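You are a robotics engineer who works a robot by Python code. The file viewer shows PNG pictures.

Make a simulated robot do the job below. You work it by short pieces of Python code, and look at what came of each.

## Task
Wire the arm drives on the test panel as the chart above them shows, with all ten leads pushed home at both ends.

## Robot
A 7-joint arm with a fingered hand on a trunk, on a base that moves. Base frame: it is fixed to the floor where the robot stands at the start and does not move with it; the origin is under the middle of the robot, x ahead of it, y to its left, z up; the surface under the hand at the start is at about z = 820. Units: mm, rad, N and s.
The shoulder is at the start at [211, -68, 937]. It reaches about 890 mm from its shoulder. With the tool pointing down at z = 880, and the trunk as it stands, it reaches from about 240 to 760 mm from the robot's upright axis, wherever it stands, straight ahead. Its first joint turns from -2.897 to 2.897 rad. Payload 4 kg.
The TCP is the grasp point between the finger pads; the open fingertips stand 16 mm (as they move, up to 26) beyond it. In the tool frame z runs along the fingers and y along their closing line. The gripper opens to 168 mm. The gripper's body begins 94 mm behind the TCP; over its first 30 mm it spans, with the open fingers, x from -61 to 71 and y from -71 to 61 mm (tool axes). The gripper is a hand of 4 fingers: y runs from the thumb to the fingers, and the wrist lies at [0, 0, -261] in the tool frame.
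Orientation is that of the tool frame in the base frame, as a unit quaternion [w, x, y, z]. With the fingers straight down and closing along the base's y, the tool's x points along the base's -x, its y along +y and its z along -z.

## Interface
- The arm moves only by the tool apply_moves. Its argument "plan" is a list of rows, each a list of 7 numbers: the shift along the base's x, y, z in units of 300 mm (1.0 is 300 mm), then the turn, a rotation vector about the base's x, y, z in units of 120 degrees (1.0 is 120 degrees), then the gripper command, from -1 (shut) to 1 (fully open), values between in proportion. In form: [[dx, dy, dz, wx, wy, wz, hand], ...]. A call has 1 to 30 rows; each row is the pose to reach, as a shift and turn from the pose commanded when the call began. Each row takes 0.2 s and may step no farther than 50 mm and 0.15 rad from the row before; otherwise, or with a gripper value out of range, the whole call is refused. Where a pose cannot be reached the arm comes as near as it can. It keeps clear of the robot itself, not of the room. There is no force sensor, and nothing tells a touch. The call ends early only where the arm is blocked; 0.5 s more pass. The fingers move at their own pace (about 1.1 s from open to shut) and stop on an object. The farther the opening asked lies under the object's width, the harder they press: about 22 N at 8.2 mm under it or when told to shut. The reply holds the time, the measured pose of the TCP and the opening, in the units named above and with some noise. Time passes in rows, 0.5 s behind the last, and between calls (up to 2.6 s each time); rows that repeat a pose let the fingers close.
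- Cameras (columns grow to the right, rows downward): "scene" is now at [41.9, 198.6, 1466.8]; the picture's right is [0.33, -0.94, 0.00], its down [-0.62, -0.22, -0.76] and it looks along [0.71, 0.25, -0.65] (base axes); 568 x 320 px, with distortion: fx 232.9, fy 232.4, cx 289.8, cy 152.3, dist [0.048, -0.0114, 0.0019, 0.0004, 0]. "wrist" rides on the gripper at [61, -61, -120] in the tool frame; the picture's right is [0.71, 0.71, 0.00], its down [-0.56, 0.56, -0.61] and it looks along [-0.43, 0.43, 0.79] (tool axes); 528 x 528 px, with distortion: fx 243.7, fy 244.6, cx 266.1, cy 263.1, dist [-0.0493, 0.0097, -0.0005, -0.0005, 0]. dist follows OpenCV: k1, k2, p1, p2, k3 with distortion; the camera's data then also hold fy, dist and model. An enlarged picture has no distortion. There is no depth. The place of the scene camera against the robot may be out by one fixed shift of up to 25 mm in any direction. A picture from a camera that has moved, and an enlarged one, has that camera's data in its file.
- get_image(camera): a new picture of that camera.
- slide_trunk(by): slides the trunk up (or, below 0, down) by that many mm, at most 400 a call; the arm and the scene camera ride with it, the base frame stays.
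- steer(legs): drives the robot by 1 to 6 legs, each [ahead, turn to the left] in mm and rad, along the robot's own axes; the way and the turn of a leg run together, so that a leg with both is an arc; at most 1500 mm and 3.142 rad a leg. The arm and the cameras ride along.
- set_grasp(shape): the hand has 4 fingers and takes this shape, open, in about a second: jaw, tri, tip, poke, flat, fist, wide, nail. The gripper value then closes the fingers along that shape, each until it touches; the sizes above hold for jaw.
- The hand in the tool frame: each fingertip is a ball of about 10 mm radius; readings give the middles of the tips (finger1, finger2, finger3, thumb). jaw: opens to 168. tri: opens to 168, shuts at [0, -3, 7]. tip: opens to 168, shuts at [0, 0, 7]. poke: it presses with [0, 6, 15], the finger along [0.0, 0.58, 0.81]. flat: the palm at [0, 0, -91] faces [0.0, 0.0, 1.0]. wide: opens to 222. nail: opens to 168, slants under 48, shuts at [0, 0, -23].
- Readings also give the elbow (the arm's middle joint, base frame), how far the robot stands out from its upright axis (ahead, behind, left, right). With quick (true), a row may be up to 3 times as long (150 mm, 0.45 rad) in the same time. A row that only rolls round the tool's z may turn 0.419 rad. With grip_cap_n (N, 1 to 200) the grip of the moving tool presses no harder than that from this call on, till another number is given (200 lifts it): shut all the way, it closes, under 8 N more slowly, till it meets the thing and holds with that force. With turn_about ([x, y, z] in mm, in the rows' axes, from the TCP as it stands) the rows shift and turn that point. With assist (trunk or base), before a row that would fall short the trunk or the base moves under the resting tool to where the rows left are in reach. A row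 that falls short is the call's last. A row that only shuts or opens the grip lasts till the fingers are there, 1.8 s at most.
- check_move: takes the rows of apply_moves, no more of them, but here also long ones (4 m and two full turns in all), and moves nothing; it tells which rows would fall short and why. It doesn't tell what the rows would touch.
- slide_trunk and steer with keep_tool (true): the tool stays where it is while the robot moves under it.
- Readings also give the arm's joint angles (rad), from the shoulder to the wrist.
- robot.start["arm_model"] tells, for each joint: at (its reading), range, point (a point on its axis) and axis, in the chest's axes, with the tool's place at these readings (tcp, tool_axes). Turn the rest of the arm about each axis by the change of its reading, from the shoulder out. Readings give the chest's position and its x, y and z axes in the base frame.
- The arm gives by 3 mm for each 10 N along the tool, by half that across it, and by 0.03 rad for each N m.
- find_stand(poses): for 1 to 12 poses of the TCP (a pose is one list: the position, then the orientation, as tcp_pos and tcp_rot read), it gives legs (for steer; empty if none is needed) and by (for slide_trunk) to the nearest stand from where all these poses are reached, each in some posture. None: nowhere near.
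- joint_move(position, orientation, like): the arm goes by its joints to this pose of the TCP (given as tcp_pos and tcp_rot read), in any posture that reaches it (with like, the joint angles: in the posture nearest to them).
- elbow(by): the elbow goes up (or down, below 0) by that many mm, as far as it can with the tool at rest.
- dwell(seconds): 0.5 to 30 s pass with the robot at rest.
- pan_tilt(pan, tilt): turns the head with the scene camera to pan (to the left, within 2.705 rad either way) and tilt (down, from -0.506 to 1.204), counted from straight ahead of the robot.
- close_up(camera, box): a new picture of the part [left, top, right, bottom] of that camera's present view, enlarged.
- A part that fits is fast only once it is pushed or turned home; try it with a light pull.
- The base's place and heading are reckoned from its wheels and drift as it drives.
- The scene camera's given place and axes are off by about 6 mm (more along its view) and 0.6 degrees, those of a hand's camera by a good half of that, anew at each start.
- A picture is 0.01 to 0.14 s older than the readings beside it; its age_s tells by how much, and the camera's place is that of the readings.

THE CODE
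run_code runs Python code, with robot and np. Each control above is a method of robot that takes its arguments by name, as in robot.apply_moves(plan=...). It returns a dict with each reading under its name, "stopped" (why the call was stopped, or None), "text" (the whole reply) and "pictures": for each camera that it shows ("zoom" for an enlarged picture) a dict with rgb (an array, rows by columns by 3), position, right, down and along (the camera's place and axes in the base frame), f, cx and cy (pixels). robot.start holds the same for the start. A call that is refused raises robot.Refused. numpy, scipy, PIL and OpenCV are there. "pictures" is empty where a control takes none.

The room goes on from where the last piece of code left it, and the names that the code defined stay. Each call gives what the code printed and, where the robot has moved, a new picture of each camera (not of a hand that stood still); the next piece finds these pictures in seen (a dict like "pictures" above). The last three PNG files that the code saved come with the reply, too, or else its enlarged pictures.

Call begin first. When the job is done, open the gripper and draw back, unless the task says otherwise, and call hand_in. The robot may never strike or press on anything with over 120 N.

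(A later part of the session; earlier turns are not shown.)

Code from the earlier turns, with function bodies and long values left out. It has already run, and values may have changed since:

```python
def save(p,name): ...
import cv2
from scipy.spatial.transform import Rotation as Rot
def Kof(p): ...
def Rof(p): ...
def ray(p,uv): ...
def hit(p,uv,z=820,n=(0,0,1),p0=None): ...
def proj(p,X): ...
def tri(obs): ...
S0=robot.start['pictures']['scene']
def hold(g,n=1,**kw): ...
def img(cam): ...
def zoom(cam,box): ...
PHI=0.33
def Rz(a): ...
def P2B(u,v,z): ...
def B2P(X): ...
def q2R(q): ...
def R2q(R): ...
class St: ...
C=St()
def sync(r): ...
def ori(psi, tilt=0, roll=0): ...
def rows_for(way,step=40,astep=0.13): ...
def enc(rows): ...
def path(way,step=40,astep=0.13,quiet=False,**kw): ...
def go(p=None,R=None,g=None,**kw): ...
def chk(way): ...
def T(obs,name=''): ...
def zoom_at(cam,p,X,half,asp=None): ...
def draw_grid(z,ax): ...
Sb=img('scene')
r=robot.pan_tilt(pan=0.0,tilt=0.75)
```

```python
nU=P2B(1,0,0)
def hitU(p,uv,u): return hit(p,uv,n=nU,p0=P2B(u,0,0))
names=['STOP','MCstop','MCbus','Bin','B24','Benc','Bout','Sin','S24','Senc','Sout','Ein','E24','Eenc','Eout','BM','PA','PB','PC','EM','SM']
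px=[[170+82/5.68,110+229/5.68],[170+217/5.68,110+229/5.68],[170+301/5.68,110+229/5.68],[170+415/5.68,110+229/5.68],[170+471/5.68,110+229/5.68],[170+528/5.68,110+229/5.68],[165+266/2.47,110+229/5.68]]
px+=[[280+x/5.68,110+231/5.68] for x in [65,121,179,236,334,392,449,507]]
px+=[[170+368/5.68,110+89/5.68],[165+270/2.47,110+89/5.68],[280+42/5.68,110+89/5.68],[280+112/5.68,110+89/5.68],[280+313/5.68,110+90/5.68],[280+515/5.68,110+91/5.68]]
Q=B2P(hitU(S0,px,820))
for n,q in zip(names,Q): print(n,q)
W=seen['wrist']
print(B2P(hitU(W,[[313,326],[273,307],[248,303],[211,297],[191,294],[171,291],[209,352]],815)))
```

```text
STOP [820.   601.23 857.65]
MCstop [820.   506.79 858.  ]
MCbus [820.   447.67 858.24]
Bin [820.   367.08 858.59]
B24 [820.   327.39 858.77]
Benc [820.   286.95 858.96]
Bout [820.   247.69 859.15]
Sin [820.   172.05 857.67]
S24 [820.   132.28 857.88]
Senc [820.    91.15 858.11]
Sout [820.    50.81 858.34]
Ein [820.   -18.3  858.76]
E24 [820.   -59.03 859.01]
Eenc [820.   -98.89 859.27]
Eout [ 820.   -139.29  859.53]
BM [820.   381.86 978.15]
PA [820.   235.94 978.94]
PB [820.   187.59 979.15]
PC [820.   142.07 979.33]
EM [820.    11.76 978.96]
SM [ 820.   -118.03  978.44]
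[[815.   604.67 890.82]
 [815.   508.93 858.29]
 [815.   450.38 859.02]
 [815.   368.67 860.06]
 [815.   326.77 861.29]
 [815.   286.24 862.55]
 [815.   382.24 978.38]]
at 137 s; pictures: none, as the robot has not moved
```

```python
SK={n:P2B(815,q[1],q[2]+1) for n,q in zip(names,Q)}
col={n:('y' if n in('STOP','MCstop') else 'b' if n in('MCbus','Bin','Bout','Sin','Sout','Ein','Eout') else 'r' if n in('B24','S24','E24','PA','PB','PC') else 'g') for n in names}
def cmask(im,c):
    f=im.astype(float)+1; R,G,B=f[...,0],f[...,1],f[...,2]
    if c=='r': return (R>2.0*G)&(R>2.0*B)&(R>30)
    if c=='g': return (G>1.6*R)&(G>1.3*B)&(G>22)
    if c=='b': return (B>1.9*G)&(B>2.5*R)&(B>30)
    if c=='y': return (R>2.5*B)&(G>1.8*B)&(G>0.55*R)&(R>45)
def rectify(p,O,ex,ey,half,s):
    hx,hy=(half,half) if np.isscalar(half) else half
    xs=(np.arange(int(2*hx*s))+0.5)/s-hx; ys=(np.arange(int(2*hy*s))+0.5)/s-hy
    X,Y=np.meshgrid(xs,ys); Pw=O+X[...,None]*ex+Y[...,None]*ey
    c=(Pw.reshape(-1,3)-np.array(p['position']))@Rof(p)
    zz=np.maximum(c[:,2],1e-3); x=c[:,0]/zz;y=c[:,1]/zz
    if p.get('dist') is not None:
        k1,k2,p1,p2,k3=p['dist'];r2=x*x+y*y;k=1+k1*r2+k2*r2*r2
        x,y=x*k+2*p1*x*y+p2*(r2+2*x*x),y*k+p1*(r2+2*y*y)+2*p2*x*y
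    mx=(x*p['f']+p['cx']).reshape(X.shape).astype(np.float32);my=(y*p.get('fy',p['f'])+p['cy']).reshape(X.shape).astype(np.float32)
    return cv2.remap(p['rgb'],mx,my,cv2.INTER_LINEAR,borderValue=(0,0,0))
from scipy import ndimage as ndi
def det_plate(z,n,O=None):
    O=SK[n] if O is None else O
    ex=P2B(0,-1,0);ey=np.array([0,0,-1.]);s=8;h=24
    im=rectify(z,O,ex,ey,h,s)
    m=ndi.binary_fill_holes(ndi.binary_opening(cmask(im,col[n]),iterations=2))
    lab,k=ndi.label(m)
    best=None
    for i in range(1,k+1):
        yy,xx=np.nonzero(lab==i);A=len(xx)/s/s
        w=(xx.max()-xx.min()+1)/s;hh=(yy.max()-yy.min()+1)/s
        if 450<A<800 and A/(w*hh)>0.9 and abs(w-hh)<2.2 and xx.min()>0 and yy.min()>0 and xx.max()<2*h*s-1 and yy.max()<2*h*s-1:
            best=(O+((xx.mean()+.5)/s-h)*ex+((yy.mean()+.5)/s-h)*ey,w,hh)
    return best,im
hm=np.zeros((528,528),np.uint8)
for poly in [[(75,100),(150,95),(148,215),(168,305),(198,300),(200,385),(240,385),(270,350),(335,350),(335,300),(368,300),(385,205),(380,100),(455,98),(490,220),(480,380),(528,440),(528,528),(0,528),(0,480),(55,390),(45,200)]]:
    cv2.fillPoly(hm,[np.array(poly)],1)
OBS=[];VIEWS=[]
def survey(which=None):
    robot.dwell(seconds=0.5); rr=robot.get_image(camera='wrist'); W=rr['pictures']['wrist']; got=[]
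    VIEWS.append((W,rr))
    for n in (which or names):
        if n=='STOP': continue
        c=(SK[n]-W['position'])@Rof(W)
        if c[2]<60 or abs(c[0]/c[2])>1.0 or abs(c[1]/c[2])>1.0 or c[2]>420: continue
        uv=proj(W,SK[n])
        if not(45<uv[0]<483 and 45<uv[1]<483) or hm[int(uv[1]),int(uv[0])]: continue
        z=zoom('wrist',[uv[0]-44,uv[1]-44,uv[0]+44,uv[1]+44])
        b,im=det_plate(z,n)
        if b is not None:
            d=(b[0]-z['position'])@Rof(z)
            OBS.append((len(VIEWS)-1,n,d/np.linalg.norm(d),np.array(z['position']),Rof(z),{k:v for k,v in z.items() if k!='rgb'})); got.append((n,round(b[1],1),round(b[2],1)))
    print(got); return W
go(P2B(660,430,940),ori(0,20)); W=survey()
print(VIEWS[-1][1].keys())
for o in OBS: print(o[1],o[3],o[4][:,2],o[5]['f'])
print(W['position'],W['along'])
```

```text
at [661.86 429.72 942.  ] err [ 1.86 -0.28  2.  ] 0.28 open 167.8
[('MCstop', np.float64(24.6), np.float64(24.5)), ('MCbus', np.float64(24.5), np.float64(24.4)), ('Bin', np.float64(24.4), np.float64(24.4)), ('B24', np.float64(24.5), np.float64(24.5)), ('BM', np.float64(24.9), np.float64(24.9))]
dict_keys(['stopped', 'text', 'taken', 'pictures'])
MCstop [ 372.6  581.2 1024.3] [ 0.8   0.28 -0.53] 1442.8
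MCbus [ 372.6  581.2 1024.3] [ 0.8   0.28 -0.53] 1455.5
Bin [ 372.6  581.2 1024.3] [ 0.8   0.28 -0.53] 1449.8
B24 [ 372.6  581.2 1024.3] [ 0.8   0.28 -0.53] 1435.8
BM [ 372.6  581.2 1024.3] [ 0.8   0.28 -0.53] 1414.0
[ 372.6  581.2 1024.3] [ 0.8   0.28 -0.53]
at 139 s; pictures: scene, wrist, 107_zoom.png, 108_zoom.png, 109_zoom.png
```

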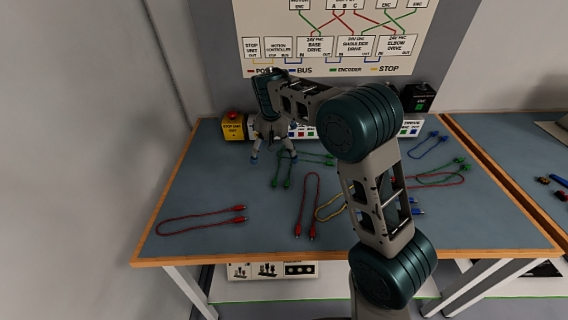

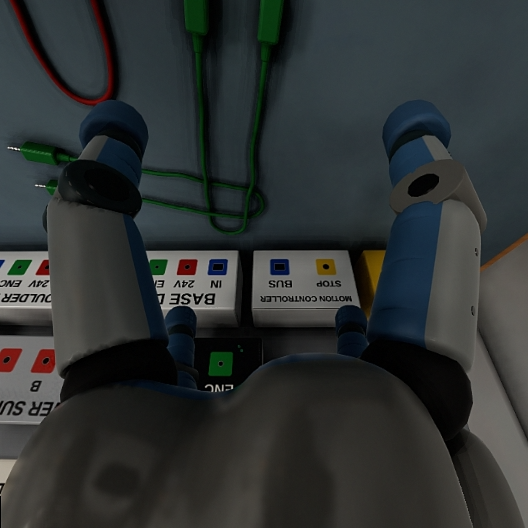

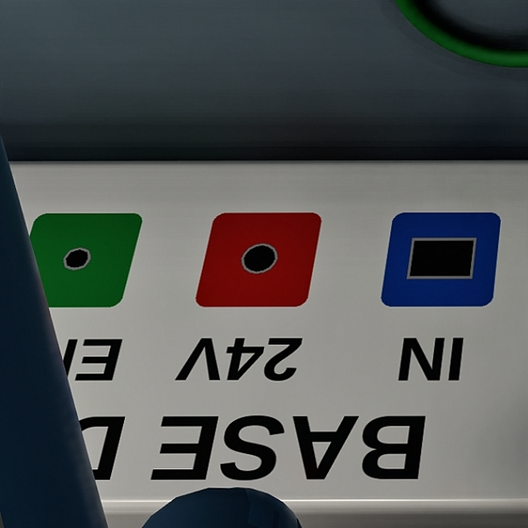

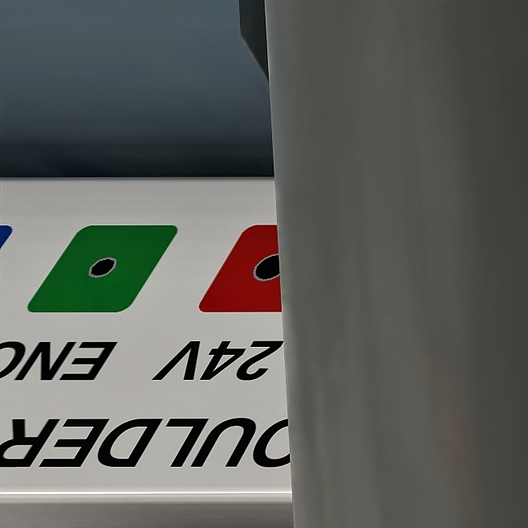

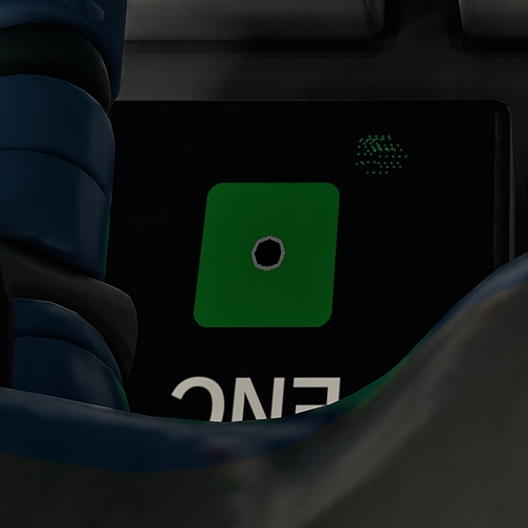

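```python
poses=[(690,500,900,0,30,0),(660,560,960,20,10,0),(680,330,1000,0,30,0),(690,300,900,0,35,0),(680,190,980,0,35,0),(690,110,900,0,25,0),(680,0,980,0,30,0),(690,-80,900,0,30,0),(660,-100,990,-20,30,0),(650,50,950,25,15,0)]
for u,v,z,ps,t,ro in poses:
    go(P2B(u,v,z),ori(ps,t,ro)); survey()
print(C.last['text'])
save(VIEWS[-1][0],'a.png')
```

```text
at [689.03 499.79 901.8 ] err [-0.97 -0.21  1.8 ] 0.12 open 167.8
[('MCstop', np.float64(24.8), np.float64(24.8)), ('MCbus', np.float64(24.6), np.float64(24.6))]
at [660.85 560.08 959.7 ] err [ 0.85  0.08 -0.3 ] 0.17 open 167.8
[('MCstop', np.float64(24.9), np.float64(24.8))]
at [ 680.67  330.04 1001.5 ] err [0.67 0.04 1.5 ] 0.21 open 167.8
[('MCbus', np.float64(24.8), np.float64(24.5)), ('Bin', np.float64(24.6), np.float64(24.4)), ('B24', np.float64(24.6), np.float64(24.8)), ('Benc', np.float64(24.6), np.float64(24.5)), ('Bout', np.float64(24.4), np.float64(24.4)), ('Sin', np.float64(24.2), np.float64(24.2)), ('BM', np.float64(25.1), np.float64(25.1)), ('PA', np.float64(24.8), np.float64(24.8))]
at [689.55 302.26 898.5 ] err [-0.45  2.26 -1.5 ] 0.38 open 167.8
[('Bin', np.float64(24.9), np.float64(24.8)), ('B24', np.float64(24.9), np.float64(24.8)), ('Benc', np.float64(24.9), np.float64(24.9)), ('Bout', np.float64(24.6), np.float64(24.8))]
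at [678.54 189.55 983.  ] err [-1.46 -0.45  3.  ] 0.37 open 167.8
[('B24', np.float64(24.8), np.float64(24.6)), ('Benc', np.float64(24.6), np.float64(24.5)), ('Bout', np.float64(24.5), np.float64(24.4)), ('Sin', np.float64(24.5), np.float64(24.5)), ('S24', np.float64(24.5), np.float64(24.5)), ('Senc', np.float64(24.5), np.float64(24.5)), ('Sout', np.float64(24.4), np.float64(24.4)), ('PA', np.float64(24.8), np.float64(24.8)), ('PB', np.float64(24.6), np.float64(24.8)), ('PC', np.float64(24.6), np.float64(24.6))]
at [688.11 108.58 901.4 ] err [-1.89 -1.42  1.4 ] 0.32 open 167.8
[('Sin', np.float64(24.5), np.float64(24.4)), ('S24', np.float64(24.5), np.float64(24.5)), ('Senc', np.float64(24.5), np.float64(24.5)), ('Sout', np.float64(24.4), np.float64(24.4))]
at [679.48  -2.1  980.3 ] err [-0.52 -2.1   0.3 ] 0.12 open 167.8
[('S24', np.float64(24.6), np.float64(24.6)), ('Senc', np.float64(24.8), np.float64(24.5)), ('Sout', np.float64(24.5), np.float64(24.4)), ('Ein', np.float64(24.4), np.float64(24.4)), ('E24', np.float64(24.5), np.float64(24.5)), ('Eenc', np.float64(24.5), np.float64(24.6)), ('Eout', np.float64(24.4), np.float64(24.4)), ('EM', np.float64(24.9), np.float64(25.0))]
at [691.67 -81.63 901.4 ] err [ 1.67 -1.63  1.4 ] 0.12 open 167.8
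[('Ein', np.float64(24.4), np.float64(24.4)), ('E24', np.float64(24.5), np.float64(24.4)), ('Eenc', np.float64(24.5), np.float64(24.5)), ('Eout', np.float64(24.4), np.float64(24.2))]
at [ 660.38 -102.    989.4 ] err [ 0.38 -2.   -0.6 ] 0.19 open 167.8
[('Ein', np.float64(24.4), np.float64(24.2)), ('E24', np.float64(24.5), np.float64(24.5)), ('Eenc', np.float64(24.4), np.float64(24.4)), ('Eout', np.float64(24.1), np.float64(24.2)), ('SM', np.float64(24.6), np.float64(24.8))]
at [649.98  48.18 950.8 ] err [-0.02 -1.82  0.8 ] 0.36 open 167.8
[('Bout', np.float64(24.6), np.float64(24.5)), ('Sin', np.float64(24.6), np.float64(24.6)), ('S24', np.float64(24.6), np.float64(24.6)), ('Senc', np.float64(24.8), np.float64(24.5)), ('Sout', np.float64(24.5), np.float64(24.5)), ('Ein', np.float64(24.5), np.float64(24.5))]
time: 156.4
tcp_pos: [599.3, 256.2, 950.8]
tcp_rot: [0.095, 0.007, 0.991, 0.091]
opening: 167.8
shape: jaw
fingertips: [[93.2, -0.7, 7.3], [-0.3, 94.3, 6.4], [-92.4, 0.5, 6.5], [-0.1, -93.3, 7.3]]
joint angles: [0.778, -0.508, 0.387, 1.466, -0.356, 1.059, -1.189]
elbow: [267.7, 175.1, 1246.2]
joints allow a turn about the tool's z of: [4.189, -1.92]
trunk travel left (down, up): [-501.0, 89.0]
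robot x, y, heading: [-68.6, 221.6, 0.303]
stands out: [748.0, 261.0, 267.0, 273.0]
chest position: [-67.5, 225.3, 1016.3]
chest axes: [[0.9527, 0.3038, 0.0], [-0.3038, 0.9527, 0.0001], [0.0001, -0.0001, 1.0]]
head pan, tilt: [0.0, 0.75]
at 157 s; pictures: scene, wrist, a.png
```

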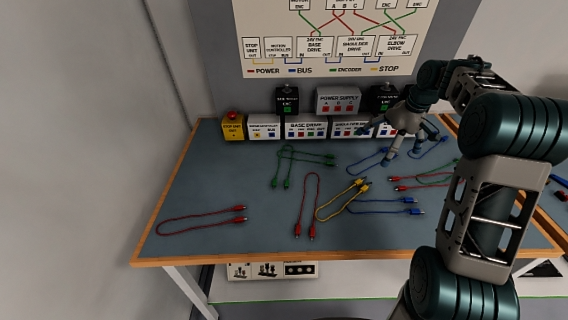

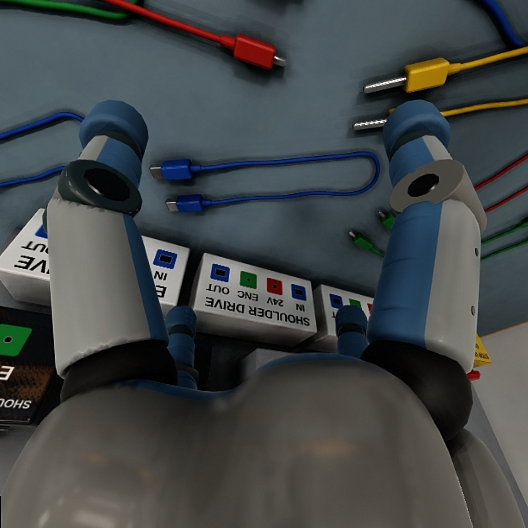

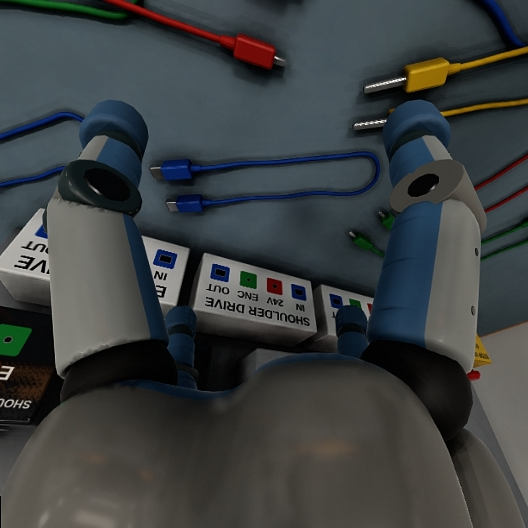

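```python
poses=[(650,120,960,0,35,45),(670,150,940,20,40,90),(670,280,950,-10,45,90),(660,300,990,0,50,135),(690,300,950,0,55,180),(690,200,1000,0,65,180),(690,100,930,0,50,180),(690,-40,990,0,60,180),(690,450,950,0,55,180)]
for u,v,z,ps,t,ro in poses:
    s=chk([(P2B(u,v,z),ori(ps,t,ro),1)])
    if not s.startswith('every'): print(s); continue
    r=go(P2B(u,v,z),ori(ps,t,ro)); print(r['joint angles']); survey()
save(VIEWS[-1][0],'a.png')
```

```text
at [650.31 118.89 960.8 ] err [ 0.31 -1.11  0.8 ] 0.22 open 167.8
[0.675, -0.67, -0.003, 2.072, -0.017, 0.464, -0.01]
[('B24', np.float64(24.9), np.float64(24.8)), ('Sin', np.float64(24.6), np.float64(24.8)), ('S24', np.float64(24.6), np.float64(24.8)), ('Senc', np.float64(24.8), np.float64(24.8)), ('Sout', np.float64(24.6), np.float64(24.6)), ('Ein', np.float64(24.4), np.float64(24.5)), ('E24', np.float64(24.6), np.float64(24.6)), ('Eenc', np.float64(24.5), np.float64(24.6)), ('EM', np.float64(25.1), np.float64(25.2)), ('SM', np.float64(25.6), np.float64(25.4))]
at [669.99 150.09 939.7 ] err [-0.01  0.09 -0.3 ] 0.42 open 167.8
[0.714, -0.567, 0.12, 2.061, -0.335, 0.311, 0.483]
[('Benc', np.float64(24.8), np.float64(24.6)), ('Bout', np.float64(24.5), np.float64(24.6)), ('Sin', np.float64(24.5), np.float64(24.5)), ('S24', np.float64(24.5), np.float64(24.6)), ('Senc', np.float64(24.5), np.float64(24.6)), ('Sout', np.float64(24.4), np.float64(24.5)), ('Ein', np.float64(24.2), np.float64(24.4)), ('E24', np.float64(24.4), np.float64(24.5)), ('Eenc', np.float64(24.2), np.float64(24.5))]
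at [670.8  278.67 948.6 ] err [ 0.8  -1.33 -1.4 ] 0.22 open 167.8
[0.166, -0.719, 0.005, 2.244, 0.492, 0.211, 1.215]
[('B24', np.float64(25.0), np.float64(25.1)), ('Benc', np.float64(25.0), np.float64(25.1)), ('Bout', np.float64(24.9), np.float64(25.0)), ('Sin', np.float64(24.6), np.float64(24.9)), ('S24', np.float64(24.8), np.float64(24.9)), ('Senc', np.float64(24.8), np.float64(24.9))]
at [661.32 299.15 991.1 ] err [ 1.32 -0.85  1.1 ] 0.28 open 167.8
[0.148, -0.674, -0.18, 2.33, 0.38, 0.169, 1.84]
[('Bin', np.float64(25.0), np.float64(25.2)), ('B24', np.float64(25.0), np.float64(25.2)), ('Benc', np.float64(25.0), np.float64(25.1)), ('Bout', np.float64(24.8), np.float64(25.0)), ('Sin', np.float64(24.6), np.float64(25.0)), ('S24', np.float64(24.8), np.float64(25.1)), ('Senc', np.float64(24.6), np.float64(25.1)), ('Sout', np.float64(24.2), np.float64(24.9)), ('PA', np.float64(24.9), np.float64(25.1))]
at [691.07 298.68 950.6 ] err [ 1.07 -1.32  0.6 ] 0.23 open 167.8
[0.094, -0.557, 0.0, 2.382, 0.361, -0.141, 2.677]
[('Bin', np.float64(25.1), np.float64(25.0)), ('B24', np.float64(25.1), np.float64(25.2)), ('Benc', np.float64(25.0), np.float64(25.2)), ('Bout', np.float64(24.9), np.float64(24.9)), ('Sin', np.float64(24.6), np.float64(24.8)), ('BM', np.float64(25.2), np.float64(25.2)), ('PA', np.float64(24.9), np.float64(25.0)), ('PB', np.float64(24.8), np.float64(25.0))]
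at [ 690.58  200.96 1002.2 ] err [0.58 0.96 2.2 ] 0.16 open 167.8
[0.358, -0.557, -0.141, 2.471, 0.171, -0.314, 2.485]
[('B24', np.float64(25.2), np.float64(25.1)), ('Benc', np.float64(25.1), np.float64(25.2)), ('Bout', np.float64(25.0), np.float64(24.9)), ('Sin', np.float64(24.8), np.float64(24.9)), ('S24', np.float64(24.8), np.float64(25.0)), ('Senc', np.float64(24.8), np.float64(24.9)), ('Sout', np.float64(24.5), np.float64(24.5)), ('PA', np.float64(25.1), np.float64(25.1)), ('PB', np.float64(25.0), np.float64(25.0)), ('PC', np.float64(24.9), np.float64(25.0))]
at [688.82  98.93 931.6 ] err [-1.18 -1.07  1.6 ] 0.19 open 167.8
[0.618, -0.478, 0.094, 2.26, -0.127, -0.079, 2.238]
[('Sin', np.float64(25.1), np.float64(25.0)), ('S24', np.float64(25.1), np.float64(25.1)), ('Senc', np.float64(25.0), np.float64(25.2)), ('Sout', np.float64(24.6), np.float64(25.0)), ('Ein', np.float64(24.5), np.float64(24.8))]
at [688.96 -41.7  992.5 ] err [-1.04 -1.7   2.5 ] 0.27 open 167.8
[0.935, -0.419, 0.192, 2.049, -0.459, -0.07, 2.026]
[('Ein', np.float64(24.6), np.float64(24.6)), ('E24', np.float64(24.5), np.float64(24.8)), ('Eenc', np.float64(24.5), np.float64(24.8)), ('Eout', np.float64(24.1), np.float64(24.4)), ('EM', np.float64(25.1), np.float64(25.0)), ('SM', np.float64(24.8), np.float64(24.9))]
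at [688.42 448.95 950.5 ] err [-1.58 -1.05  0.5 ] 0.19 open 167.8
[-0.257, -0.532, 0.175, 2.189, 0.604, -0.017, 2.875]
[('MCstop', np.float64(25.1), np.float64(25.2)), ('MCbus', np.float64(24.9), np.float64(25.0)), ('Bin', np.float64(24.6), np.float64(24.9)), ('B24', np.float64(24.5), np.float64(24.9)), ('BM', np.float64(25.0), np.float64(25.1))]
at 177 s; pictures: scene, wrist, a.png
```

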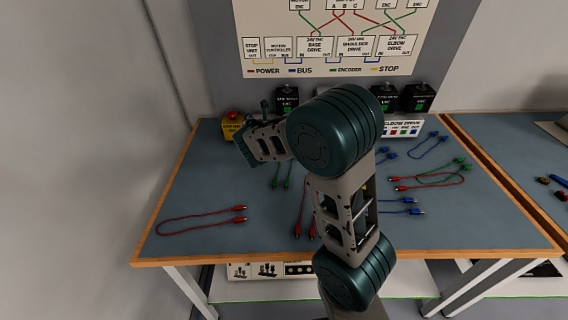

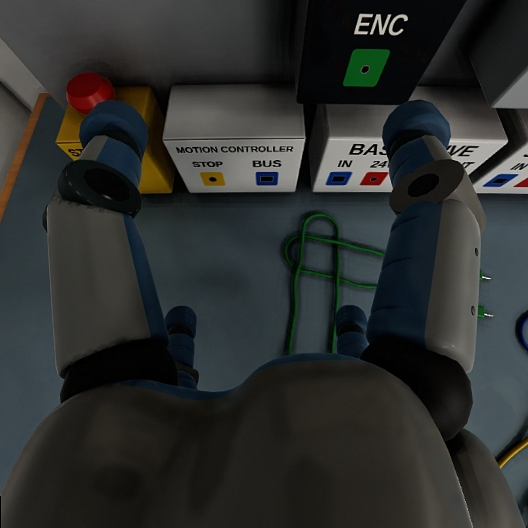

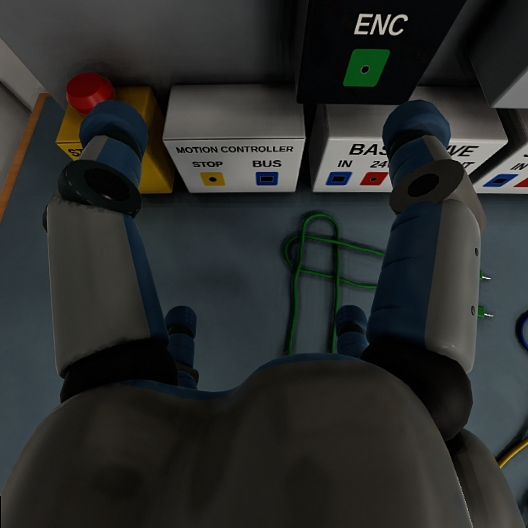

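```python
from scipy.optimize import least_squares
nn=[n for n in names if n!='STOP']
def resid(x,full=False):
    dt=x[:3];dR=Rot.from_rotvec(x[3:6]/100).as_matrix();sc=1+x[6]/100;P=x[7:].reshape(-1,3);out=[]
    for vi,n,d,pos,R,_ in OBS:
        c=(P[nn.index(n)]-(pos+R@dt))@(R@dR)
        dd=np.array([d[0]/d[2]*sc,d[1]/d[2]*sc,1]);dd/=np.linalg.norm(dd)
        out.append(c-dd*(c@dd))
    return np.array(out) if full else np.array(out).ravel()
x0=np.r_[np.zeros(7),np.array([SK[n] for n in nn]).ravel()]
sol=least_squares(resid,x0,loss='soft_l1',f_scale=0.5)
x=sol.x;print(x[:7]);E=resid(x,True);print('rms',np.sqrt((E**2).sum(1).mean()))
for n,p in zip(nn,x[7:].reshape(-1,3)): print(n,B2P(p))
for vi in range(len(VIEWS)):
    m=[i for i,o in enumerate(OBS) if o[0]==vi]; print(vi,E[m].mean(0),E[m].std(0))
J=sol.jac;cov=np.linalg.inv(J.T@J);print(np.sqrt(np.diag(cov))[:10]*0.4)
```

```text
[-0.06  1.63  2.24  0.62  0.17  0.27  0.92]
rms 0.8932613870316738
MCstop [808.37 507.35 860.86]
MCbus [808.09 447.65 861.28]
Bin [808.8  367.69 860.64]
B24 [808.85 327.56 860.16]
Benc [809.38 287.27 859.61]
Bout [809.76 247.07 859.36]
Sin [809.19 177.58 860.43]
S24 [808.94 137.65 860.53]
Senc [809.2   97.72 860.5 ]
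Sout [809.42  57.72 860.44]
Ein [810.81 -12.39 859.93]
E24 [811.06 -52.19 860.13]
Eenc [811.28 -92.21 859.99]
Eout [ 812.27 -132.35  859.71]
BM [807.71 383.03 978.95]
PA [808.34 237.56 978.23]
PB [808.65 192.52 978.13]
PC [807.46 147.54 978.77]
EM [809.04  18.2  978.52]
SM [ 809.79 -111.54  978.79]
0 [-0.09 -0.45 -0.03] [0.16 0.46 0.03]
1 [-0.14  0.13  0.  ] [0.14 0.14 0.  ]
2 [0.16 0.69 0.05] [0. 0. 0.]
3 [-1.1  -0.66 -0.21] [0.3  0.5  0.35]
4 [0.46 0.75 0.  ] [0.05 0.47 0.07]
5 [-0.22 -0.03  0.02] [0.27 0.14 0.06]
6 [-1.31 -0.87  0.06] [0.18 0.1  0.2 ]
7 [-0.21  1.11  0.2 ] [0.19 0.1  0.14]
8 [ 0.41 -0.77 -0.01] [0.05 0.08 0.07]
9 [ 0.14 -0.17 -0.06] [0.2  0.16 0.03]
10 [0.88 0.87 0.01] [0.4  0.22 0.23]
11 [ 0.35 -0.09  0.11] [0.44 0.21 0.12]
12 [-0.    0.03 -0.15] [0.17 0.47 0.15]
13 [-0.12 -0.06 -0.04] [0.13 0.2  0.08]
14 [ 0.31 -0.58 -0.23] [0.26 0.38 0.2 ]
15 [0.12 0.21 0.01] [0.31 0.18 0.18]
16 [-0.7  -0.25  0.03] [0.38 0.12 0.19]
17 [0.3  0.21 0.11] [0.11 0.23 0.16]
18 [1.18 0.48 0.02] [0.43 0.12 0.22]
19 [-0.22  0.52  0.24] [0.1  0.42 0.17]
[0.36 0.5  0.81 0.16 0.11 0.07 0.28 0.78 0.44 0.7 ]
at 177 s; pictures: none, as the robot has not moved
```

```python
L=[]
for i in range(8):
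    r=robot.dwell(seconds=0.5); W=img('wrist'); uv=proj(W,SK['MCbus']); z=zoom('wrist',[uv[0]-44,uv[1]-44,uv[0]+44,uv[1]+44]); b,_=det_plate(z,'MCbus')
    print(r['tcp_pos'],r['tcp_rot'],W['position'],np.round(W['along'],4).tolist(),B2P(b[0]),proj(z,b[0]),r['joint angles'])
save(z,'a.png')
```

```text
[505.9, 648.1, 948.9] [-0.244, 0.864, -0.2, 0.391] [ 461.1  631.5 1090.3] [0.2775, 0.0967, -0.9559] [815.   448.   852.41] [262.02 289.59] [-0.255, -0.534, 0.175, 2.192, 0.602, -0.021, 2.875]
[505.9, 648.2, 948.9] [-0.244, 0.864, -0.2, 0.391] [ 461.1  631.6 1090.3] [0.2775, 0.0967, -0.9559] [815.   447.98 852.48] [261.79 289.09] [-0.255, -0.534, 0.175, 2.192, 0.602, -0.021, 2.875]
[505.9, 648.2, 948.9] [-0.244, 0.864, -0.2, 0.391] [ 461.1  631.6 1090.3] [0.2775, 0.0967, -0.9559] [815.   448.02 852.47] [261.58 289.51] [-0.255, -0.534, 0.175, 2.192, 0.602, -0.021, 2.875]
[505.9, 648.2, 948.9] [-0.244, 0.864, -0.2, 0.391] [ 461.1  631.6 1090.3] [0.2775, 0.0967, -0.9559] [815.   447.98 852.5 ] [261.76 289.05] [-0.255, -0.534, 0.175, 2.192, 0.602, -0.021, 2.875]
[505.9, 648.2, 948.9] [-0.244, 0.864, -0.2, 0.391] [ 461.1  631.6 1090.3] [0.2775, 0.0967, -0.9559] [815.   448.01 852.47] [261.6  289.52] [-0.255, -0.534, 0.175, 2.192, 0.602, -0.021, 2.875]
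[505.9, 648.2, 948.9] [-0.244, 0.864, -0.2, 0.391] [ 461.1  631.6 1090.3] [0.2775, 0.0967, -0.9559] [815.   448.01 852.48] [261.62 289.47] [-0.255, -0.534, 0.175, 2.192, 0.602, -0.021, 2.875]
[505.9, 648.2, 948.9] [-0.244, 0.864, -0.2, 0.391] [ 461.1  631.6 1090.3] [0.2775, 0.0967, -0.9559] [815.   447.97 852.49] [261.83 289.03] [-0.255, -0.534, 0.175, 2.192, 0.602, -0.021, 2.875]
[505.9, 648.2, 948.9] [-0.244, 0.864, -0.2, 0.391] [ 461.1  631.6 1090.3] [0.2775, 0.0967, -0.9559] [815.   448.01 852.5 ] [261.6  289.43] [-0.255, -0.534, 0.175, 2.192, 0.602, -0.021, 2.875]
at 181 s; pictures: scene, wrist, a.png
```

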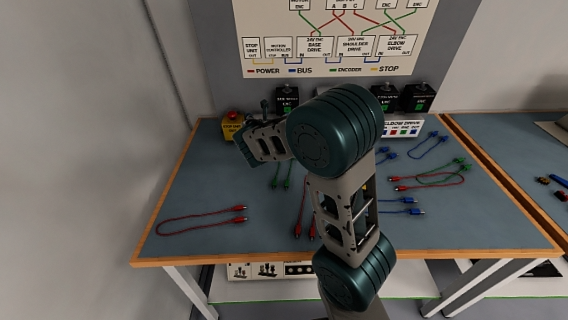

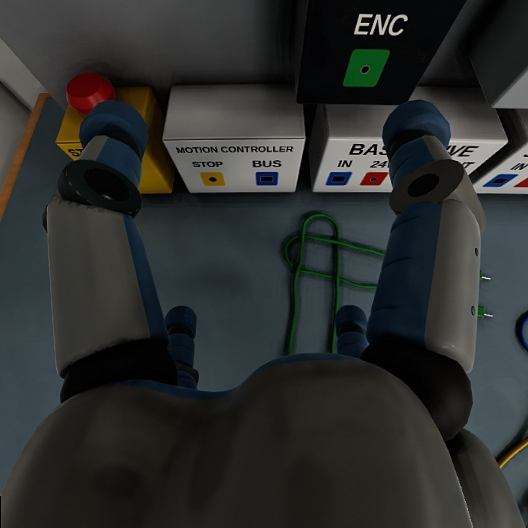

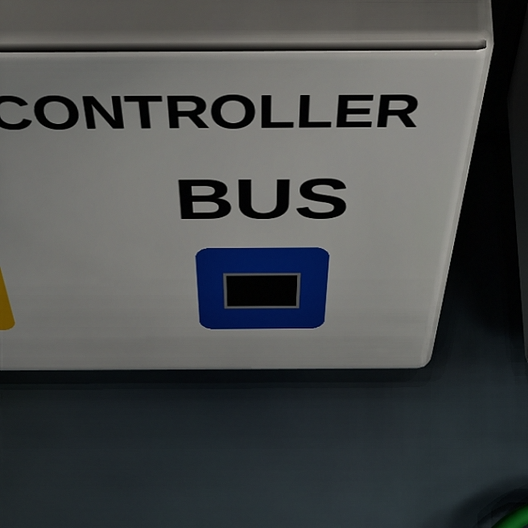

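```python
NV=len(VIEWS)
low=[n for n in nn if n not in('BM','PA','PB','PC','EM','SM')]
def unpack(x):
    dt=x[:3];dr=x[3:6]/100;sc=1+x[6]/100;u0,dphi,z0,z1,u1=x[7:12];vs=x[12:12+len(nn)];pv=x[12+len(nn):].reshape(NV,6)
    P={n:P2B((u0 if n in low else u1)-dphi/100*(vs[i]-200),vs[i],z0 if n in low else z1) for i,n in enumerate(nn)}
    return dt,dr,sc,P,pv
def resid2(x,sig_sc):
    dt,dr,sc,P,pv=unpack(x);out=[]
    dR=Rot.from_rotvec(dr).as_matrix(); PR=Rot.from_rotvec(pv[:,3:]/100).as_matrix()
    for vi,n,d,pos,R,_ in OBS:
        tcp=pos+R@np.array([0,-4.9,147.7])
        pos2=tcp+pv[vi,:3]+PR[vi]@(pos+R@dt-tcp)
        c=(P[n]-pos2)@(PR[vi]@R@dR)
        out+=[(c[0]/c[2]-d[0]/d[2]*sc)/0.0004,(c[1]/c[2]-d[1]/d[2]*sc)/0.0004]
    return np.r_[out,(pv[:,:3]/0.6).ravel(),(pv[:,3:]/0.2).ravel(),x[6]/sig_sc]
x0=np.r_[x[:6],0,809.5,0.3,860.2,978.5,808.5,[B2P(p)[1] for p in x[7:].reshape(-1,3)],np.zeros(NV*6)]
for ss in [0.001,1.0]:
    s2=least_squares(resid2,x0,args=(ss,),loss='soft_l1',f_scale=2)
    y=s2.x;print(y[:12],y[12:12+len(nn)]);rr=s2.fun;print('cost',s2.cost,rr[:2*len(OBS)].std(),unpack(y)[4].std(0))
    print(np.sqrt(np.diag(np.linalg.inv(s2.jac.T@s2.jac)))[:13])
```

```text
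[ -0.62   0.2   -0.     0.23   0.37   0.35   0.   809.67   0.54 860.09 977.99 809.68] [ 507.38  447.42  367.57  327.6   287.6   247.6   177.68  137.69   97.69   57.67  -12.24  -52.19  -92.13 -132.06  382.56  237.66  192.68  147.67   17.68
 -112.11]
cost 46.0830149174124 0.3653526223848967 [0.62 0.64 0.5  0.1  0.07 0.1 ]
[0.24 0.52 0.91 0.08 0.07 0.07 0.   0.71 0.09 0.81 0.79 0.73 0.32]
[ -0.6    0.18   0.22   0.22   0.37   0.36   0.08 809.67   0.52 860.09 977.97 809.66] [ 507.4   447.42  367.56  327.59  287.59  247.59  177.67  137.68   97.68   57.66  -12.24  -52.18  -92.13 -132.05  382.54  237.65  192.68  147.68   17.66
 -112.09]
cost 45.86021240129007 0.3656240714461998 [0.62 0.64 0.48 0.1  0.07 0.09]
[0.24 0.52 0.97 0.09 0.07 0.07 0.12 0.71 0.09 0.81 0.79 0.73 0.32]
at 181 s; pictures: none, as the robot has not moved
```

```python
s2=least_squares(resid2,x0,args=(0.001,),loss='soft_l1',f_scale=2); y=s2.x
dt,dr,sc,P,pv=unpack(y)
PHI=0.33+y[8]/100
HE_t=dt.copy();HE_R=Rot.from_rotvec(dr).as_matrix()
SK=dict(P); U0=B2P(SK['Sin'])[0]; nU=P2B(1,0,0)
SK['STOP']=P2B(U0,B2P(SK['MCstop'])[1]+95,860.1)
for n in names: print(n,B2P(SK[n]))
def fixw(p):
    q=dict(p);R=Rof(p);q['position']=np.array(p['position'])+R@HE_t;R2=R@HE_R
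    q['right'],q['down'],q['along']=R2.T;return q
def wimg(): return fixw(img('wrist'))
def wzoom(W,X,half=44):
    c=proj(W,X);c=np.clip(c,half,528-half); return fixw(zoom('wrist',[c[0]-half,c[1]-half,c[0]+half,c[1]+half]))
go(P2B(600,300,1030),ori(0,30,90)); go(P2B(400,-250,1100),ori(-30,10,0))
robot.pan_tilt(pan=-0.2,tilt=0.85)
S=img('scene')
EU=P2B(1,0,0);EV=P2B(0,1,0);EZ=np.array([0,0,1.])
def topmap(p,u,v,z=824,half=(300,200),s=2,gain=1.5,grid=50):
    im=rectify(p,P2B(u,v,z),-EV,-EU,half,s); im=np.clip(im*float(gain),0,255).astype(np.uint8)
    hx,hy=(half,half) if np.isscalar(half) else half
    if grid:
        for vv in np.arange(np.ceil((v-hx)/grid)*grid,v+hx,grid):
            X=int((v-vv+hx)*s); cv2.line(im,(X,0),(X,8),(255,255,0),1); cv2.putText(im,str(int(vv)),(X-12,20),0,0.4,(255,255,0),1)
            for uu in np.arange(np.ceil((u-hy)/grid)*grid,u+hy,grid): cv2.circle(im,(X,int((u-uu+hy)*s)),1,(255,255,0),-1)
        for uu in np.arange(np.ceil((u-hy)/grid)*grid,u+hy,grid):
            Y=int((u-uu+hy)*s); cv2.line(im,(0,Y),(8,Y),(255,255,0),1); cv2.putText(im,str(int(uu)),(10,Y+4),0,0.4,(255,255,0),1)
    return im
def mosaic(u=590,v=240,half=(580,270),s=1.2,z=824):
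    S=img('scene'); base=topmap(S,u,v,z,half,s)
    cs=proj(S,[P2B(u+a*half[1],v+b*half[0],z) for a in(-1,1) for b in(-1,1)])
    x0,y0=np.maximum(cs.min(0),0);x1,y1=np.minimum(cs.max(0),[568,320])
    w=150;h=w*320/568
    for X in np.arange(x0,x1,w-6):
        for Y in np.arange(y0,y1,h-6):
            X_=min(X,568-w);Y_=min(Y,320-h)
            zz=fixs(zoom('scene',[X_,Y_,X_+w,Y_+h])); im=topmap(zz,u,v,z,half,s)
            m=rectify(dict(zz,rgb=np.full_like(zz['rgb'],255)),P2B(u,v,z),-EV,-EU,half,s)[...,0]>254
            base[m]=im[m]
    return base
def fixs(p): return p
save(mosaic(),'a.png')
```

```text
STOP [810.73 598.02 860.1 ]
MCstop [810.73 503.02 860.09]
MCbus [810.73 443.06 860.09]
Bin [810.73 363.21 860.09]
B24 [810.73 323.24 860.09]
Benc [810.73 283.24 860.09]
Bout [810.73 243.24 860.09]
Sin [810.73 173.32 860.09]
S24 [810.73 133.32 860.09]
Senc [810.73  93.32 860.09]
Sout [810.73  53.3  860.09]
Ein [810.73 -16.6  860.09]
E24 [810.73 -56.55 860.09]
Eenc [810.73 -96.5  860.09]
Eout [ 810.73 -136.43  860.09]
BM [810.74 378.2  977.99]
PA [810.74 233.3  977.99]
PB [810.74 188.31 977.99]
PC [810.74 143.3  977.99]
EM [810.74  13.32 977.99]
SM [ 810.74 -116.48  977.99]
at [ 601.59  299.8  1031.8 ] err [ 1.59 -0.2   1.8 ] 0.48 open 167.8
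at [ 450.45 -113.16 1082.  ] err [ 50.45 136.84 -18.  ] 16.33 open 167.8
at 188 s; pictures: scene, wrist, a.png
```

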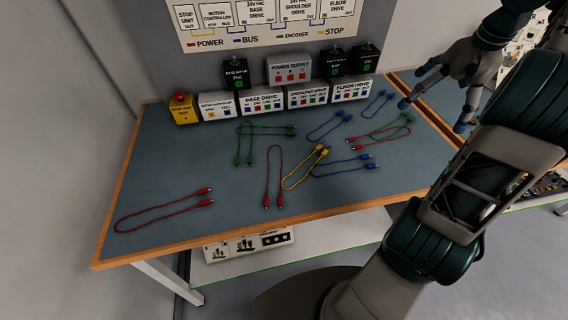

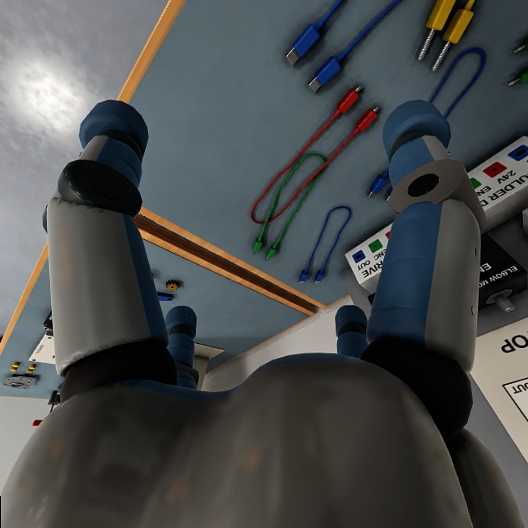

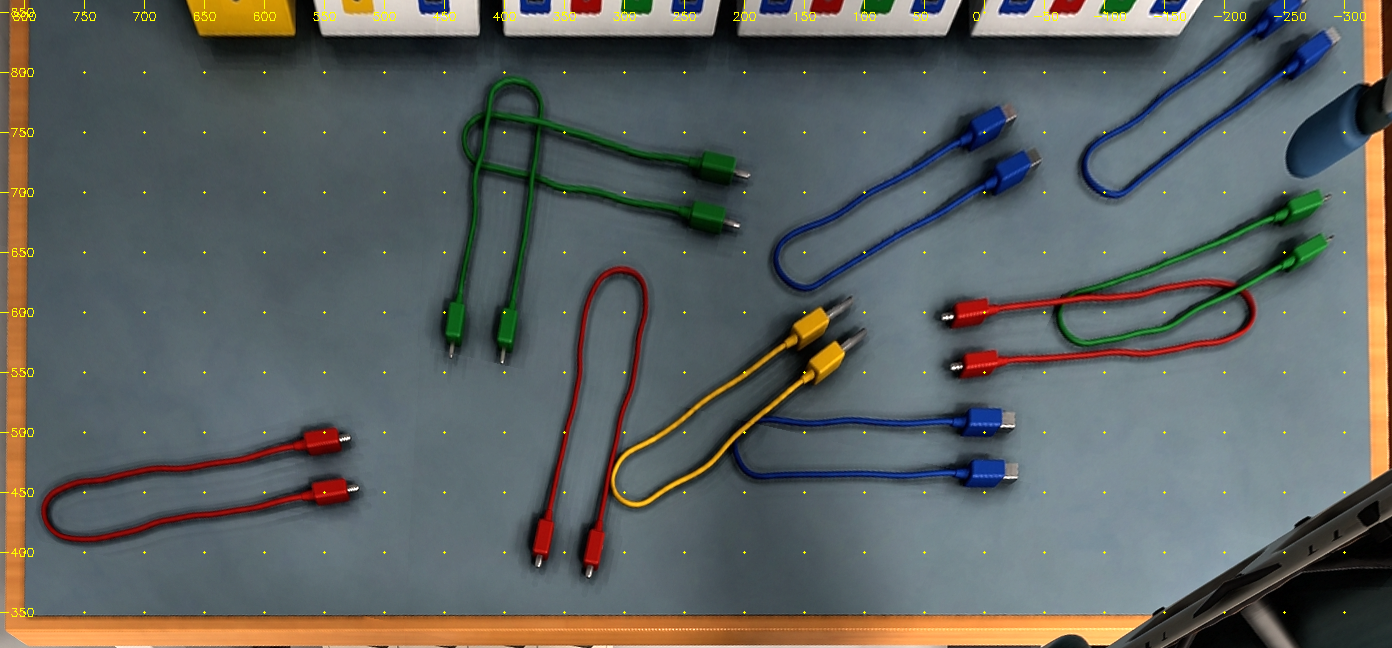

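```python
print(C.last['text'])
sync(robot.dwell(seconds=0.5))
def path(way,step=40,astep=0.13,quiet=False,tol=8,**kw):
    rows=rows_for(way,step,astep)
    while rows:
        ch=rows[:22];rows=rows[22:]
        r=robot.apply_moves(plan=enc(ch),**kw)
        C.p,C.R,C.g=ch[-1];C.last=r
        e=np.array(r['tcp_pos'])-C.p; ea=np.degrees(np.linalg.norm(Rot.from_matrix(q2R(r['tcp_rot'])@C.R.T).as_rotvec()))
        if r['stopped'] or 'short' in r['text'] or np.linalg.norm(e)>tol or ea>4:
            print('STOPPED',r['stopped'],B2P(e),ea); print(r['text']); sync(r); raise RuntimeError('stopped')
    if not quiet: print('at',B2P(r['tcp_pos']),'err',B2P(e),round(ea,2),'open',r['opening'])
    return r
CAM=np.array([61,-61,-120.])
def over(u,v,psi,zt=880,tilt=0):
    R=ori(psi,tilt); p=P2B(u,v,0)-R@CAM; p[2]=zt; return p,R
p,R=over(530,20,0,875); print(chk([(p+[0,0,100],R,1),(p,R,1)]))
path([(p+[0,0,100],R,1),(p,R,1)]); robot.dwell(seconds=0.5)
W=wimg()
G={}
G['b1']=wzoom(W,P2B(490,0,828)); G['r1']=wzoom(W,P2B(555,10,828))
save(topmap(W,540,20,826,(130,130),4),'a.png')
save(G['b1'],'b.png')
```

```text
time: 187.3
tcp_pos: [462.6, 41.4, 1082.0]
tcp_rot: [0.081, 0.574, 0.81, 0.086]
opening: 167.8
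shape: jaw
fingertips: [[93.2, -0.7, 7.3], [-0.3, 94.3, 6.4], [-94.1, 0.0, 6.3], [-0.1, -93.3, 7.3]]
joint angles: [1.021, -0.117, 0.143, 1.302, -1.323, 1.398, 0.4]
elbow: [176.3, 96.7, 1272.0]
out of reach, approached as far as the arm can: row 12 (row 12: the arm can't take that pose from this posture; short by 29.0 mm and 0.052 rad)
joints allow a turn about the tool's z of: [2.793, -3.491]
trunk travel left (down, up): [-501.0, 89.0]
robot x, y, heading: [-68.7, 221.6, 0.303]
stands out: [554.0, 261.0, 267.0, 442.0]
chest position: [-67.0, 224.3, 1016.4]
chest axes: [[0.9527, 0.3038, -0.0001], [-0.3038, 0.9527, -0.0001], [0.0001, 0.0001, 1.0]]
head pan, tilt: [0.0, 0.75]
every row is in reach
fingertips at the last pose, as now bent (base frame): [[490.0, 262.0, 869.0], [615.0, 306.0, 869.0], [659.0, 181.0, 870.0], [534.0, 137.0, 869.0]]
at [614.94  19.06 874.4 ] err [-1.33 -0.94 -0.6 ] 0.27 open 167.8
at 192 s; pictures: scene, wrist, a.png, b.png
```

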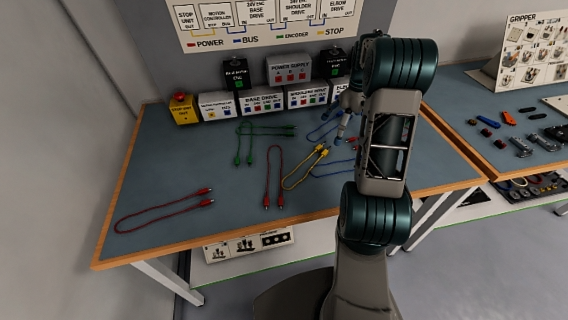

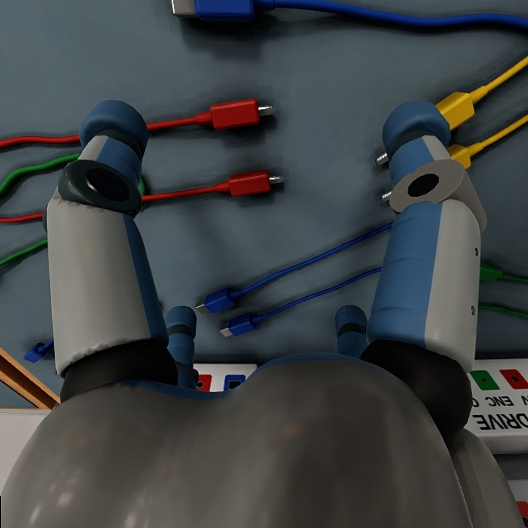

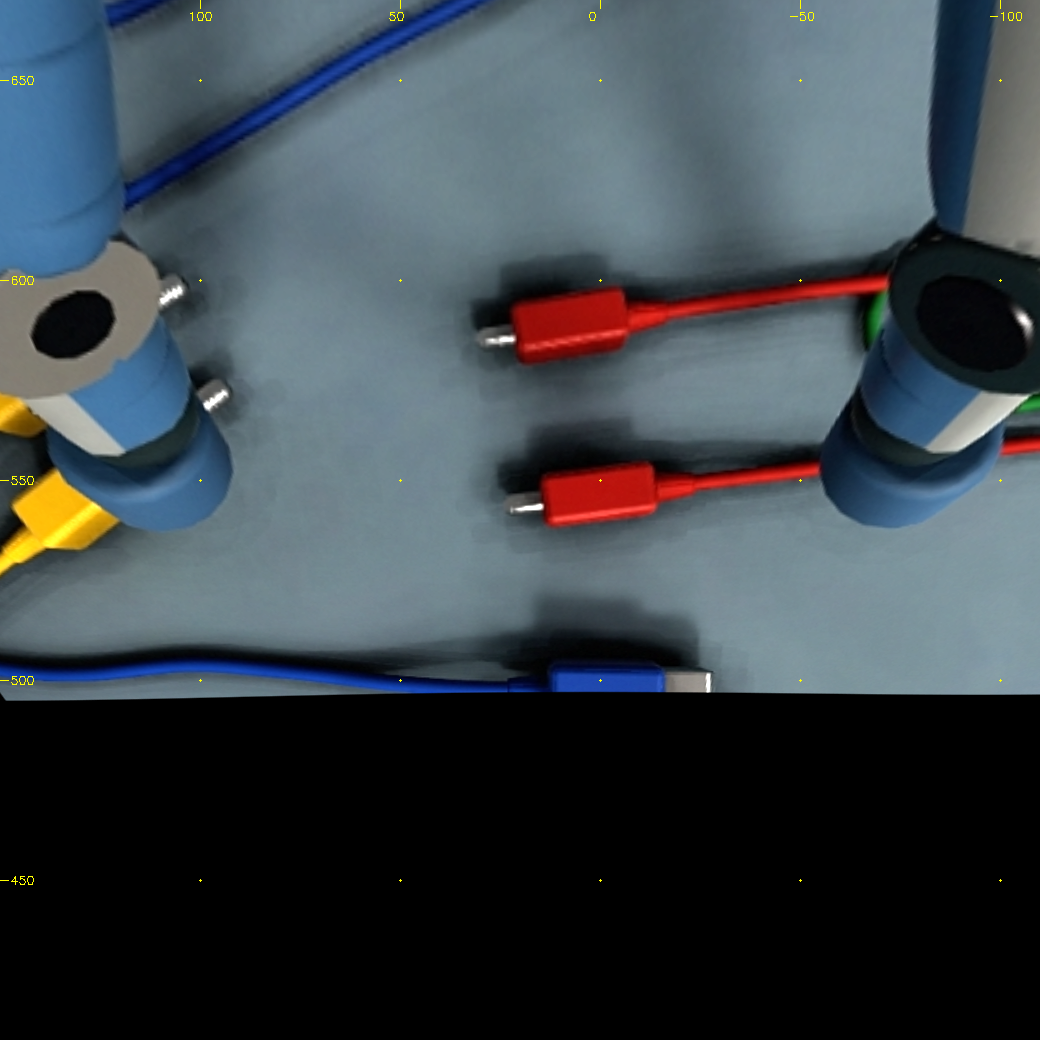

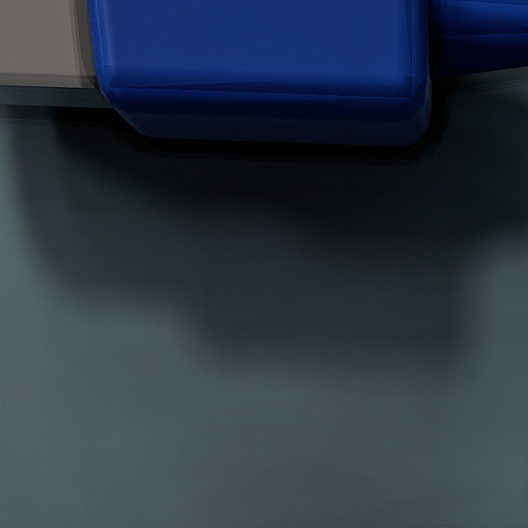

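```python
def view_from(X,psi,elev,dist=190,roll=0,ang=25):
    # place the camera so that X is seen 'ang' deg above the optical axis (toward the tool's z), looking along heading psi, elev deg below horizontal
    tilt=(90-elev)-(37.7-ang)
    R=ori(psi,tilt,0); a=PHI+np.radians(psi); e=np.radians(elev)
    d=np.array([np.cos(a)*np.cos(e),np.sin(a)*np.cos(e),-np.sin(e)])
    return X-d*dist-R@CAM,R
tg={'r':P2B(547,0,827),'b':P2B(497,-2,827),'y':P2B(545,135,827),'g':P2B(668,232,827)}
MV={k:[] for k in tg}
def shoot(keys):
    robot.dwell(seconds=0.5);W=wimg()
    for k in keys: MV[k].append(wzoom(W,tg[k]))
for k,psi,el,dist in [('r',0,85,185),('b',0,85,185),('y',25,85,185),('g',0,85,185),('g',0,45,240),('y',25,45,240),('r',0,45,240),('b',0,45,240)]:
    p,R=view_from(tg[k],psi,el,dist,ang=(30 if el>60 else 5))
    print(B2P(p),chk([(p,R,1)])[:30])
    r=go(p,R,1); shoot([k]); print(min((C.p+C.R@np.array(f))[2] for f in r['fingertips']))
save(np.vstack([np.hstack([MV[k][i]['rgb'][::-1,::-1] for k in 'rbyg']) for i in range(2)]),'a.png')
```

```text
[611.39   0.   887.37] every row is in reach
fingerti
at [610.15   1.67 888.7 ] err [-1.25  1.67  1.33] 0.44 open 167.8
877.8215465787049
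[561.39  -2.   887.37] every row is in reach
fingerti
at [559.37   0.31 887.9 ] err [-2.03  2.31  0.53] 0.39 open 167.8
877.8215465787049
[603.36 162.21 887.37] every row is in reach
fingerti
at [603.13 161.7  889.6 ] err [-0.24 -0.51  2.23] 0.36 open 167.8
877.8215465787049
[732.39 232.   887.37] every row is in reach
fingerti
at [733.24 232.09 888.4 ] err [0.85 0.09 1.03] 0.14 open 167.8
877.8215465787049
[608.14 232.   897.84] every row is in reach
fingerti
at [607.36 231.28 898.2 ] err [-0.78 -0.72  0.36] 0.28 open 167.8
876.5605758427829
[490.75 109.7  897.84] every row is in reach
fingerti
at [489.24 110.53 898.5 ] err [-1.51  0.83  0.66] 0.47 open 167.8
876.5605758427829
[487.14  -0.   897.84] every row is in reach
fingerti
at [485.49   0.12 899.3 ] err [-1.66  0.12  1.46] 0.35 open 167.8
876.5605758427829
[437.14  -2.   897.84] every row is in reach
fingerti
at [434.85  -0.55 899.8 ] err [-2.3   1.45  1.96] 0.38 open 167.8
876.5605758427829
at 205 s; pictures: scene, wrist
```

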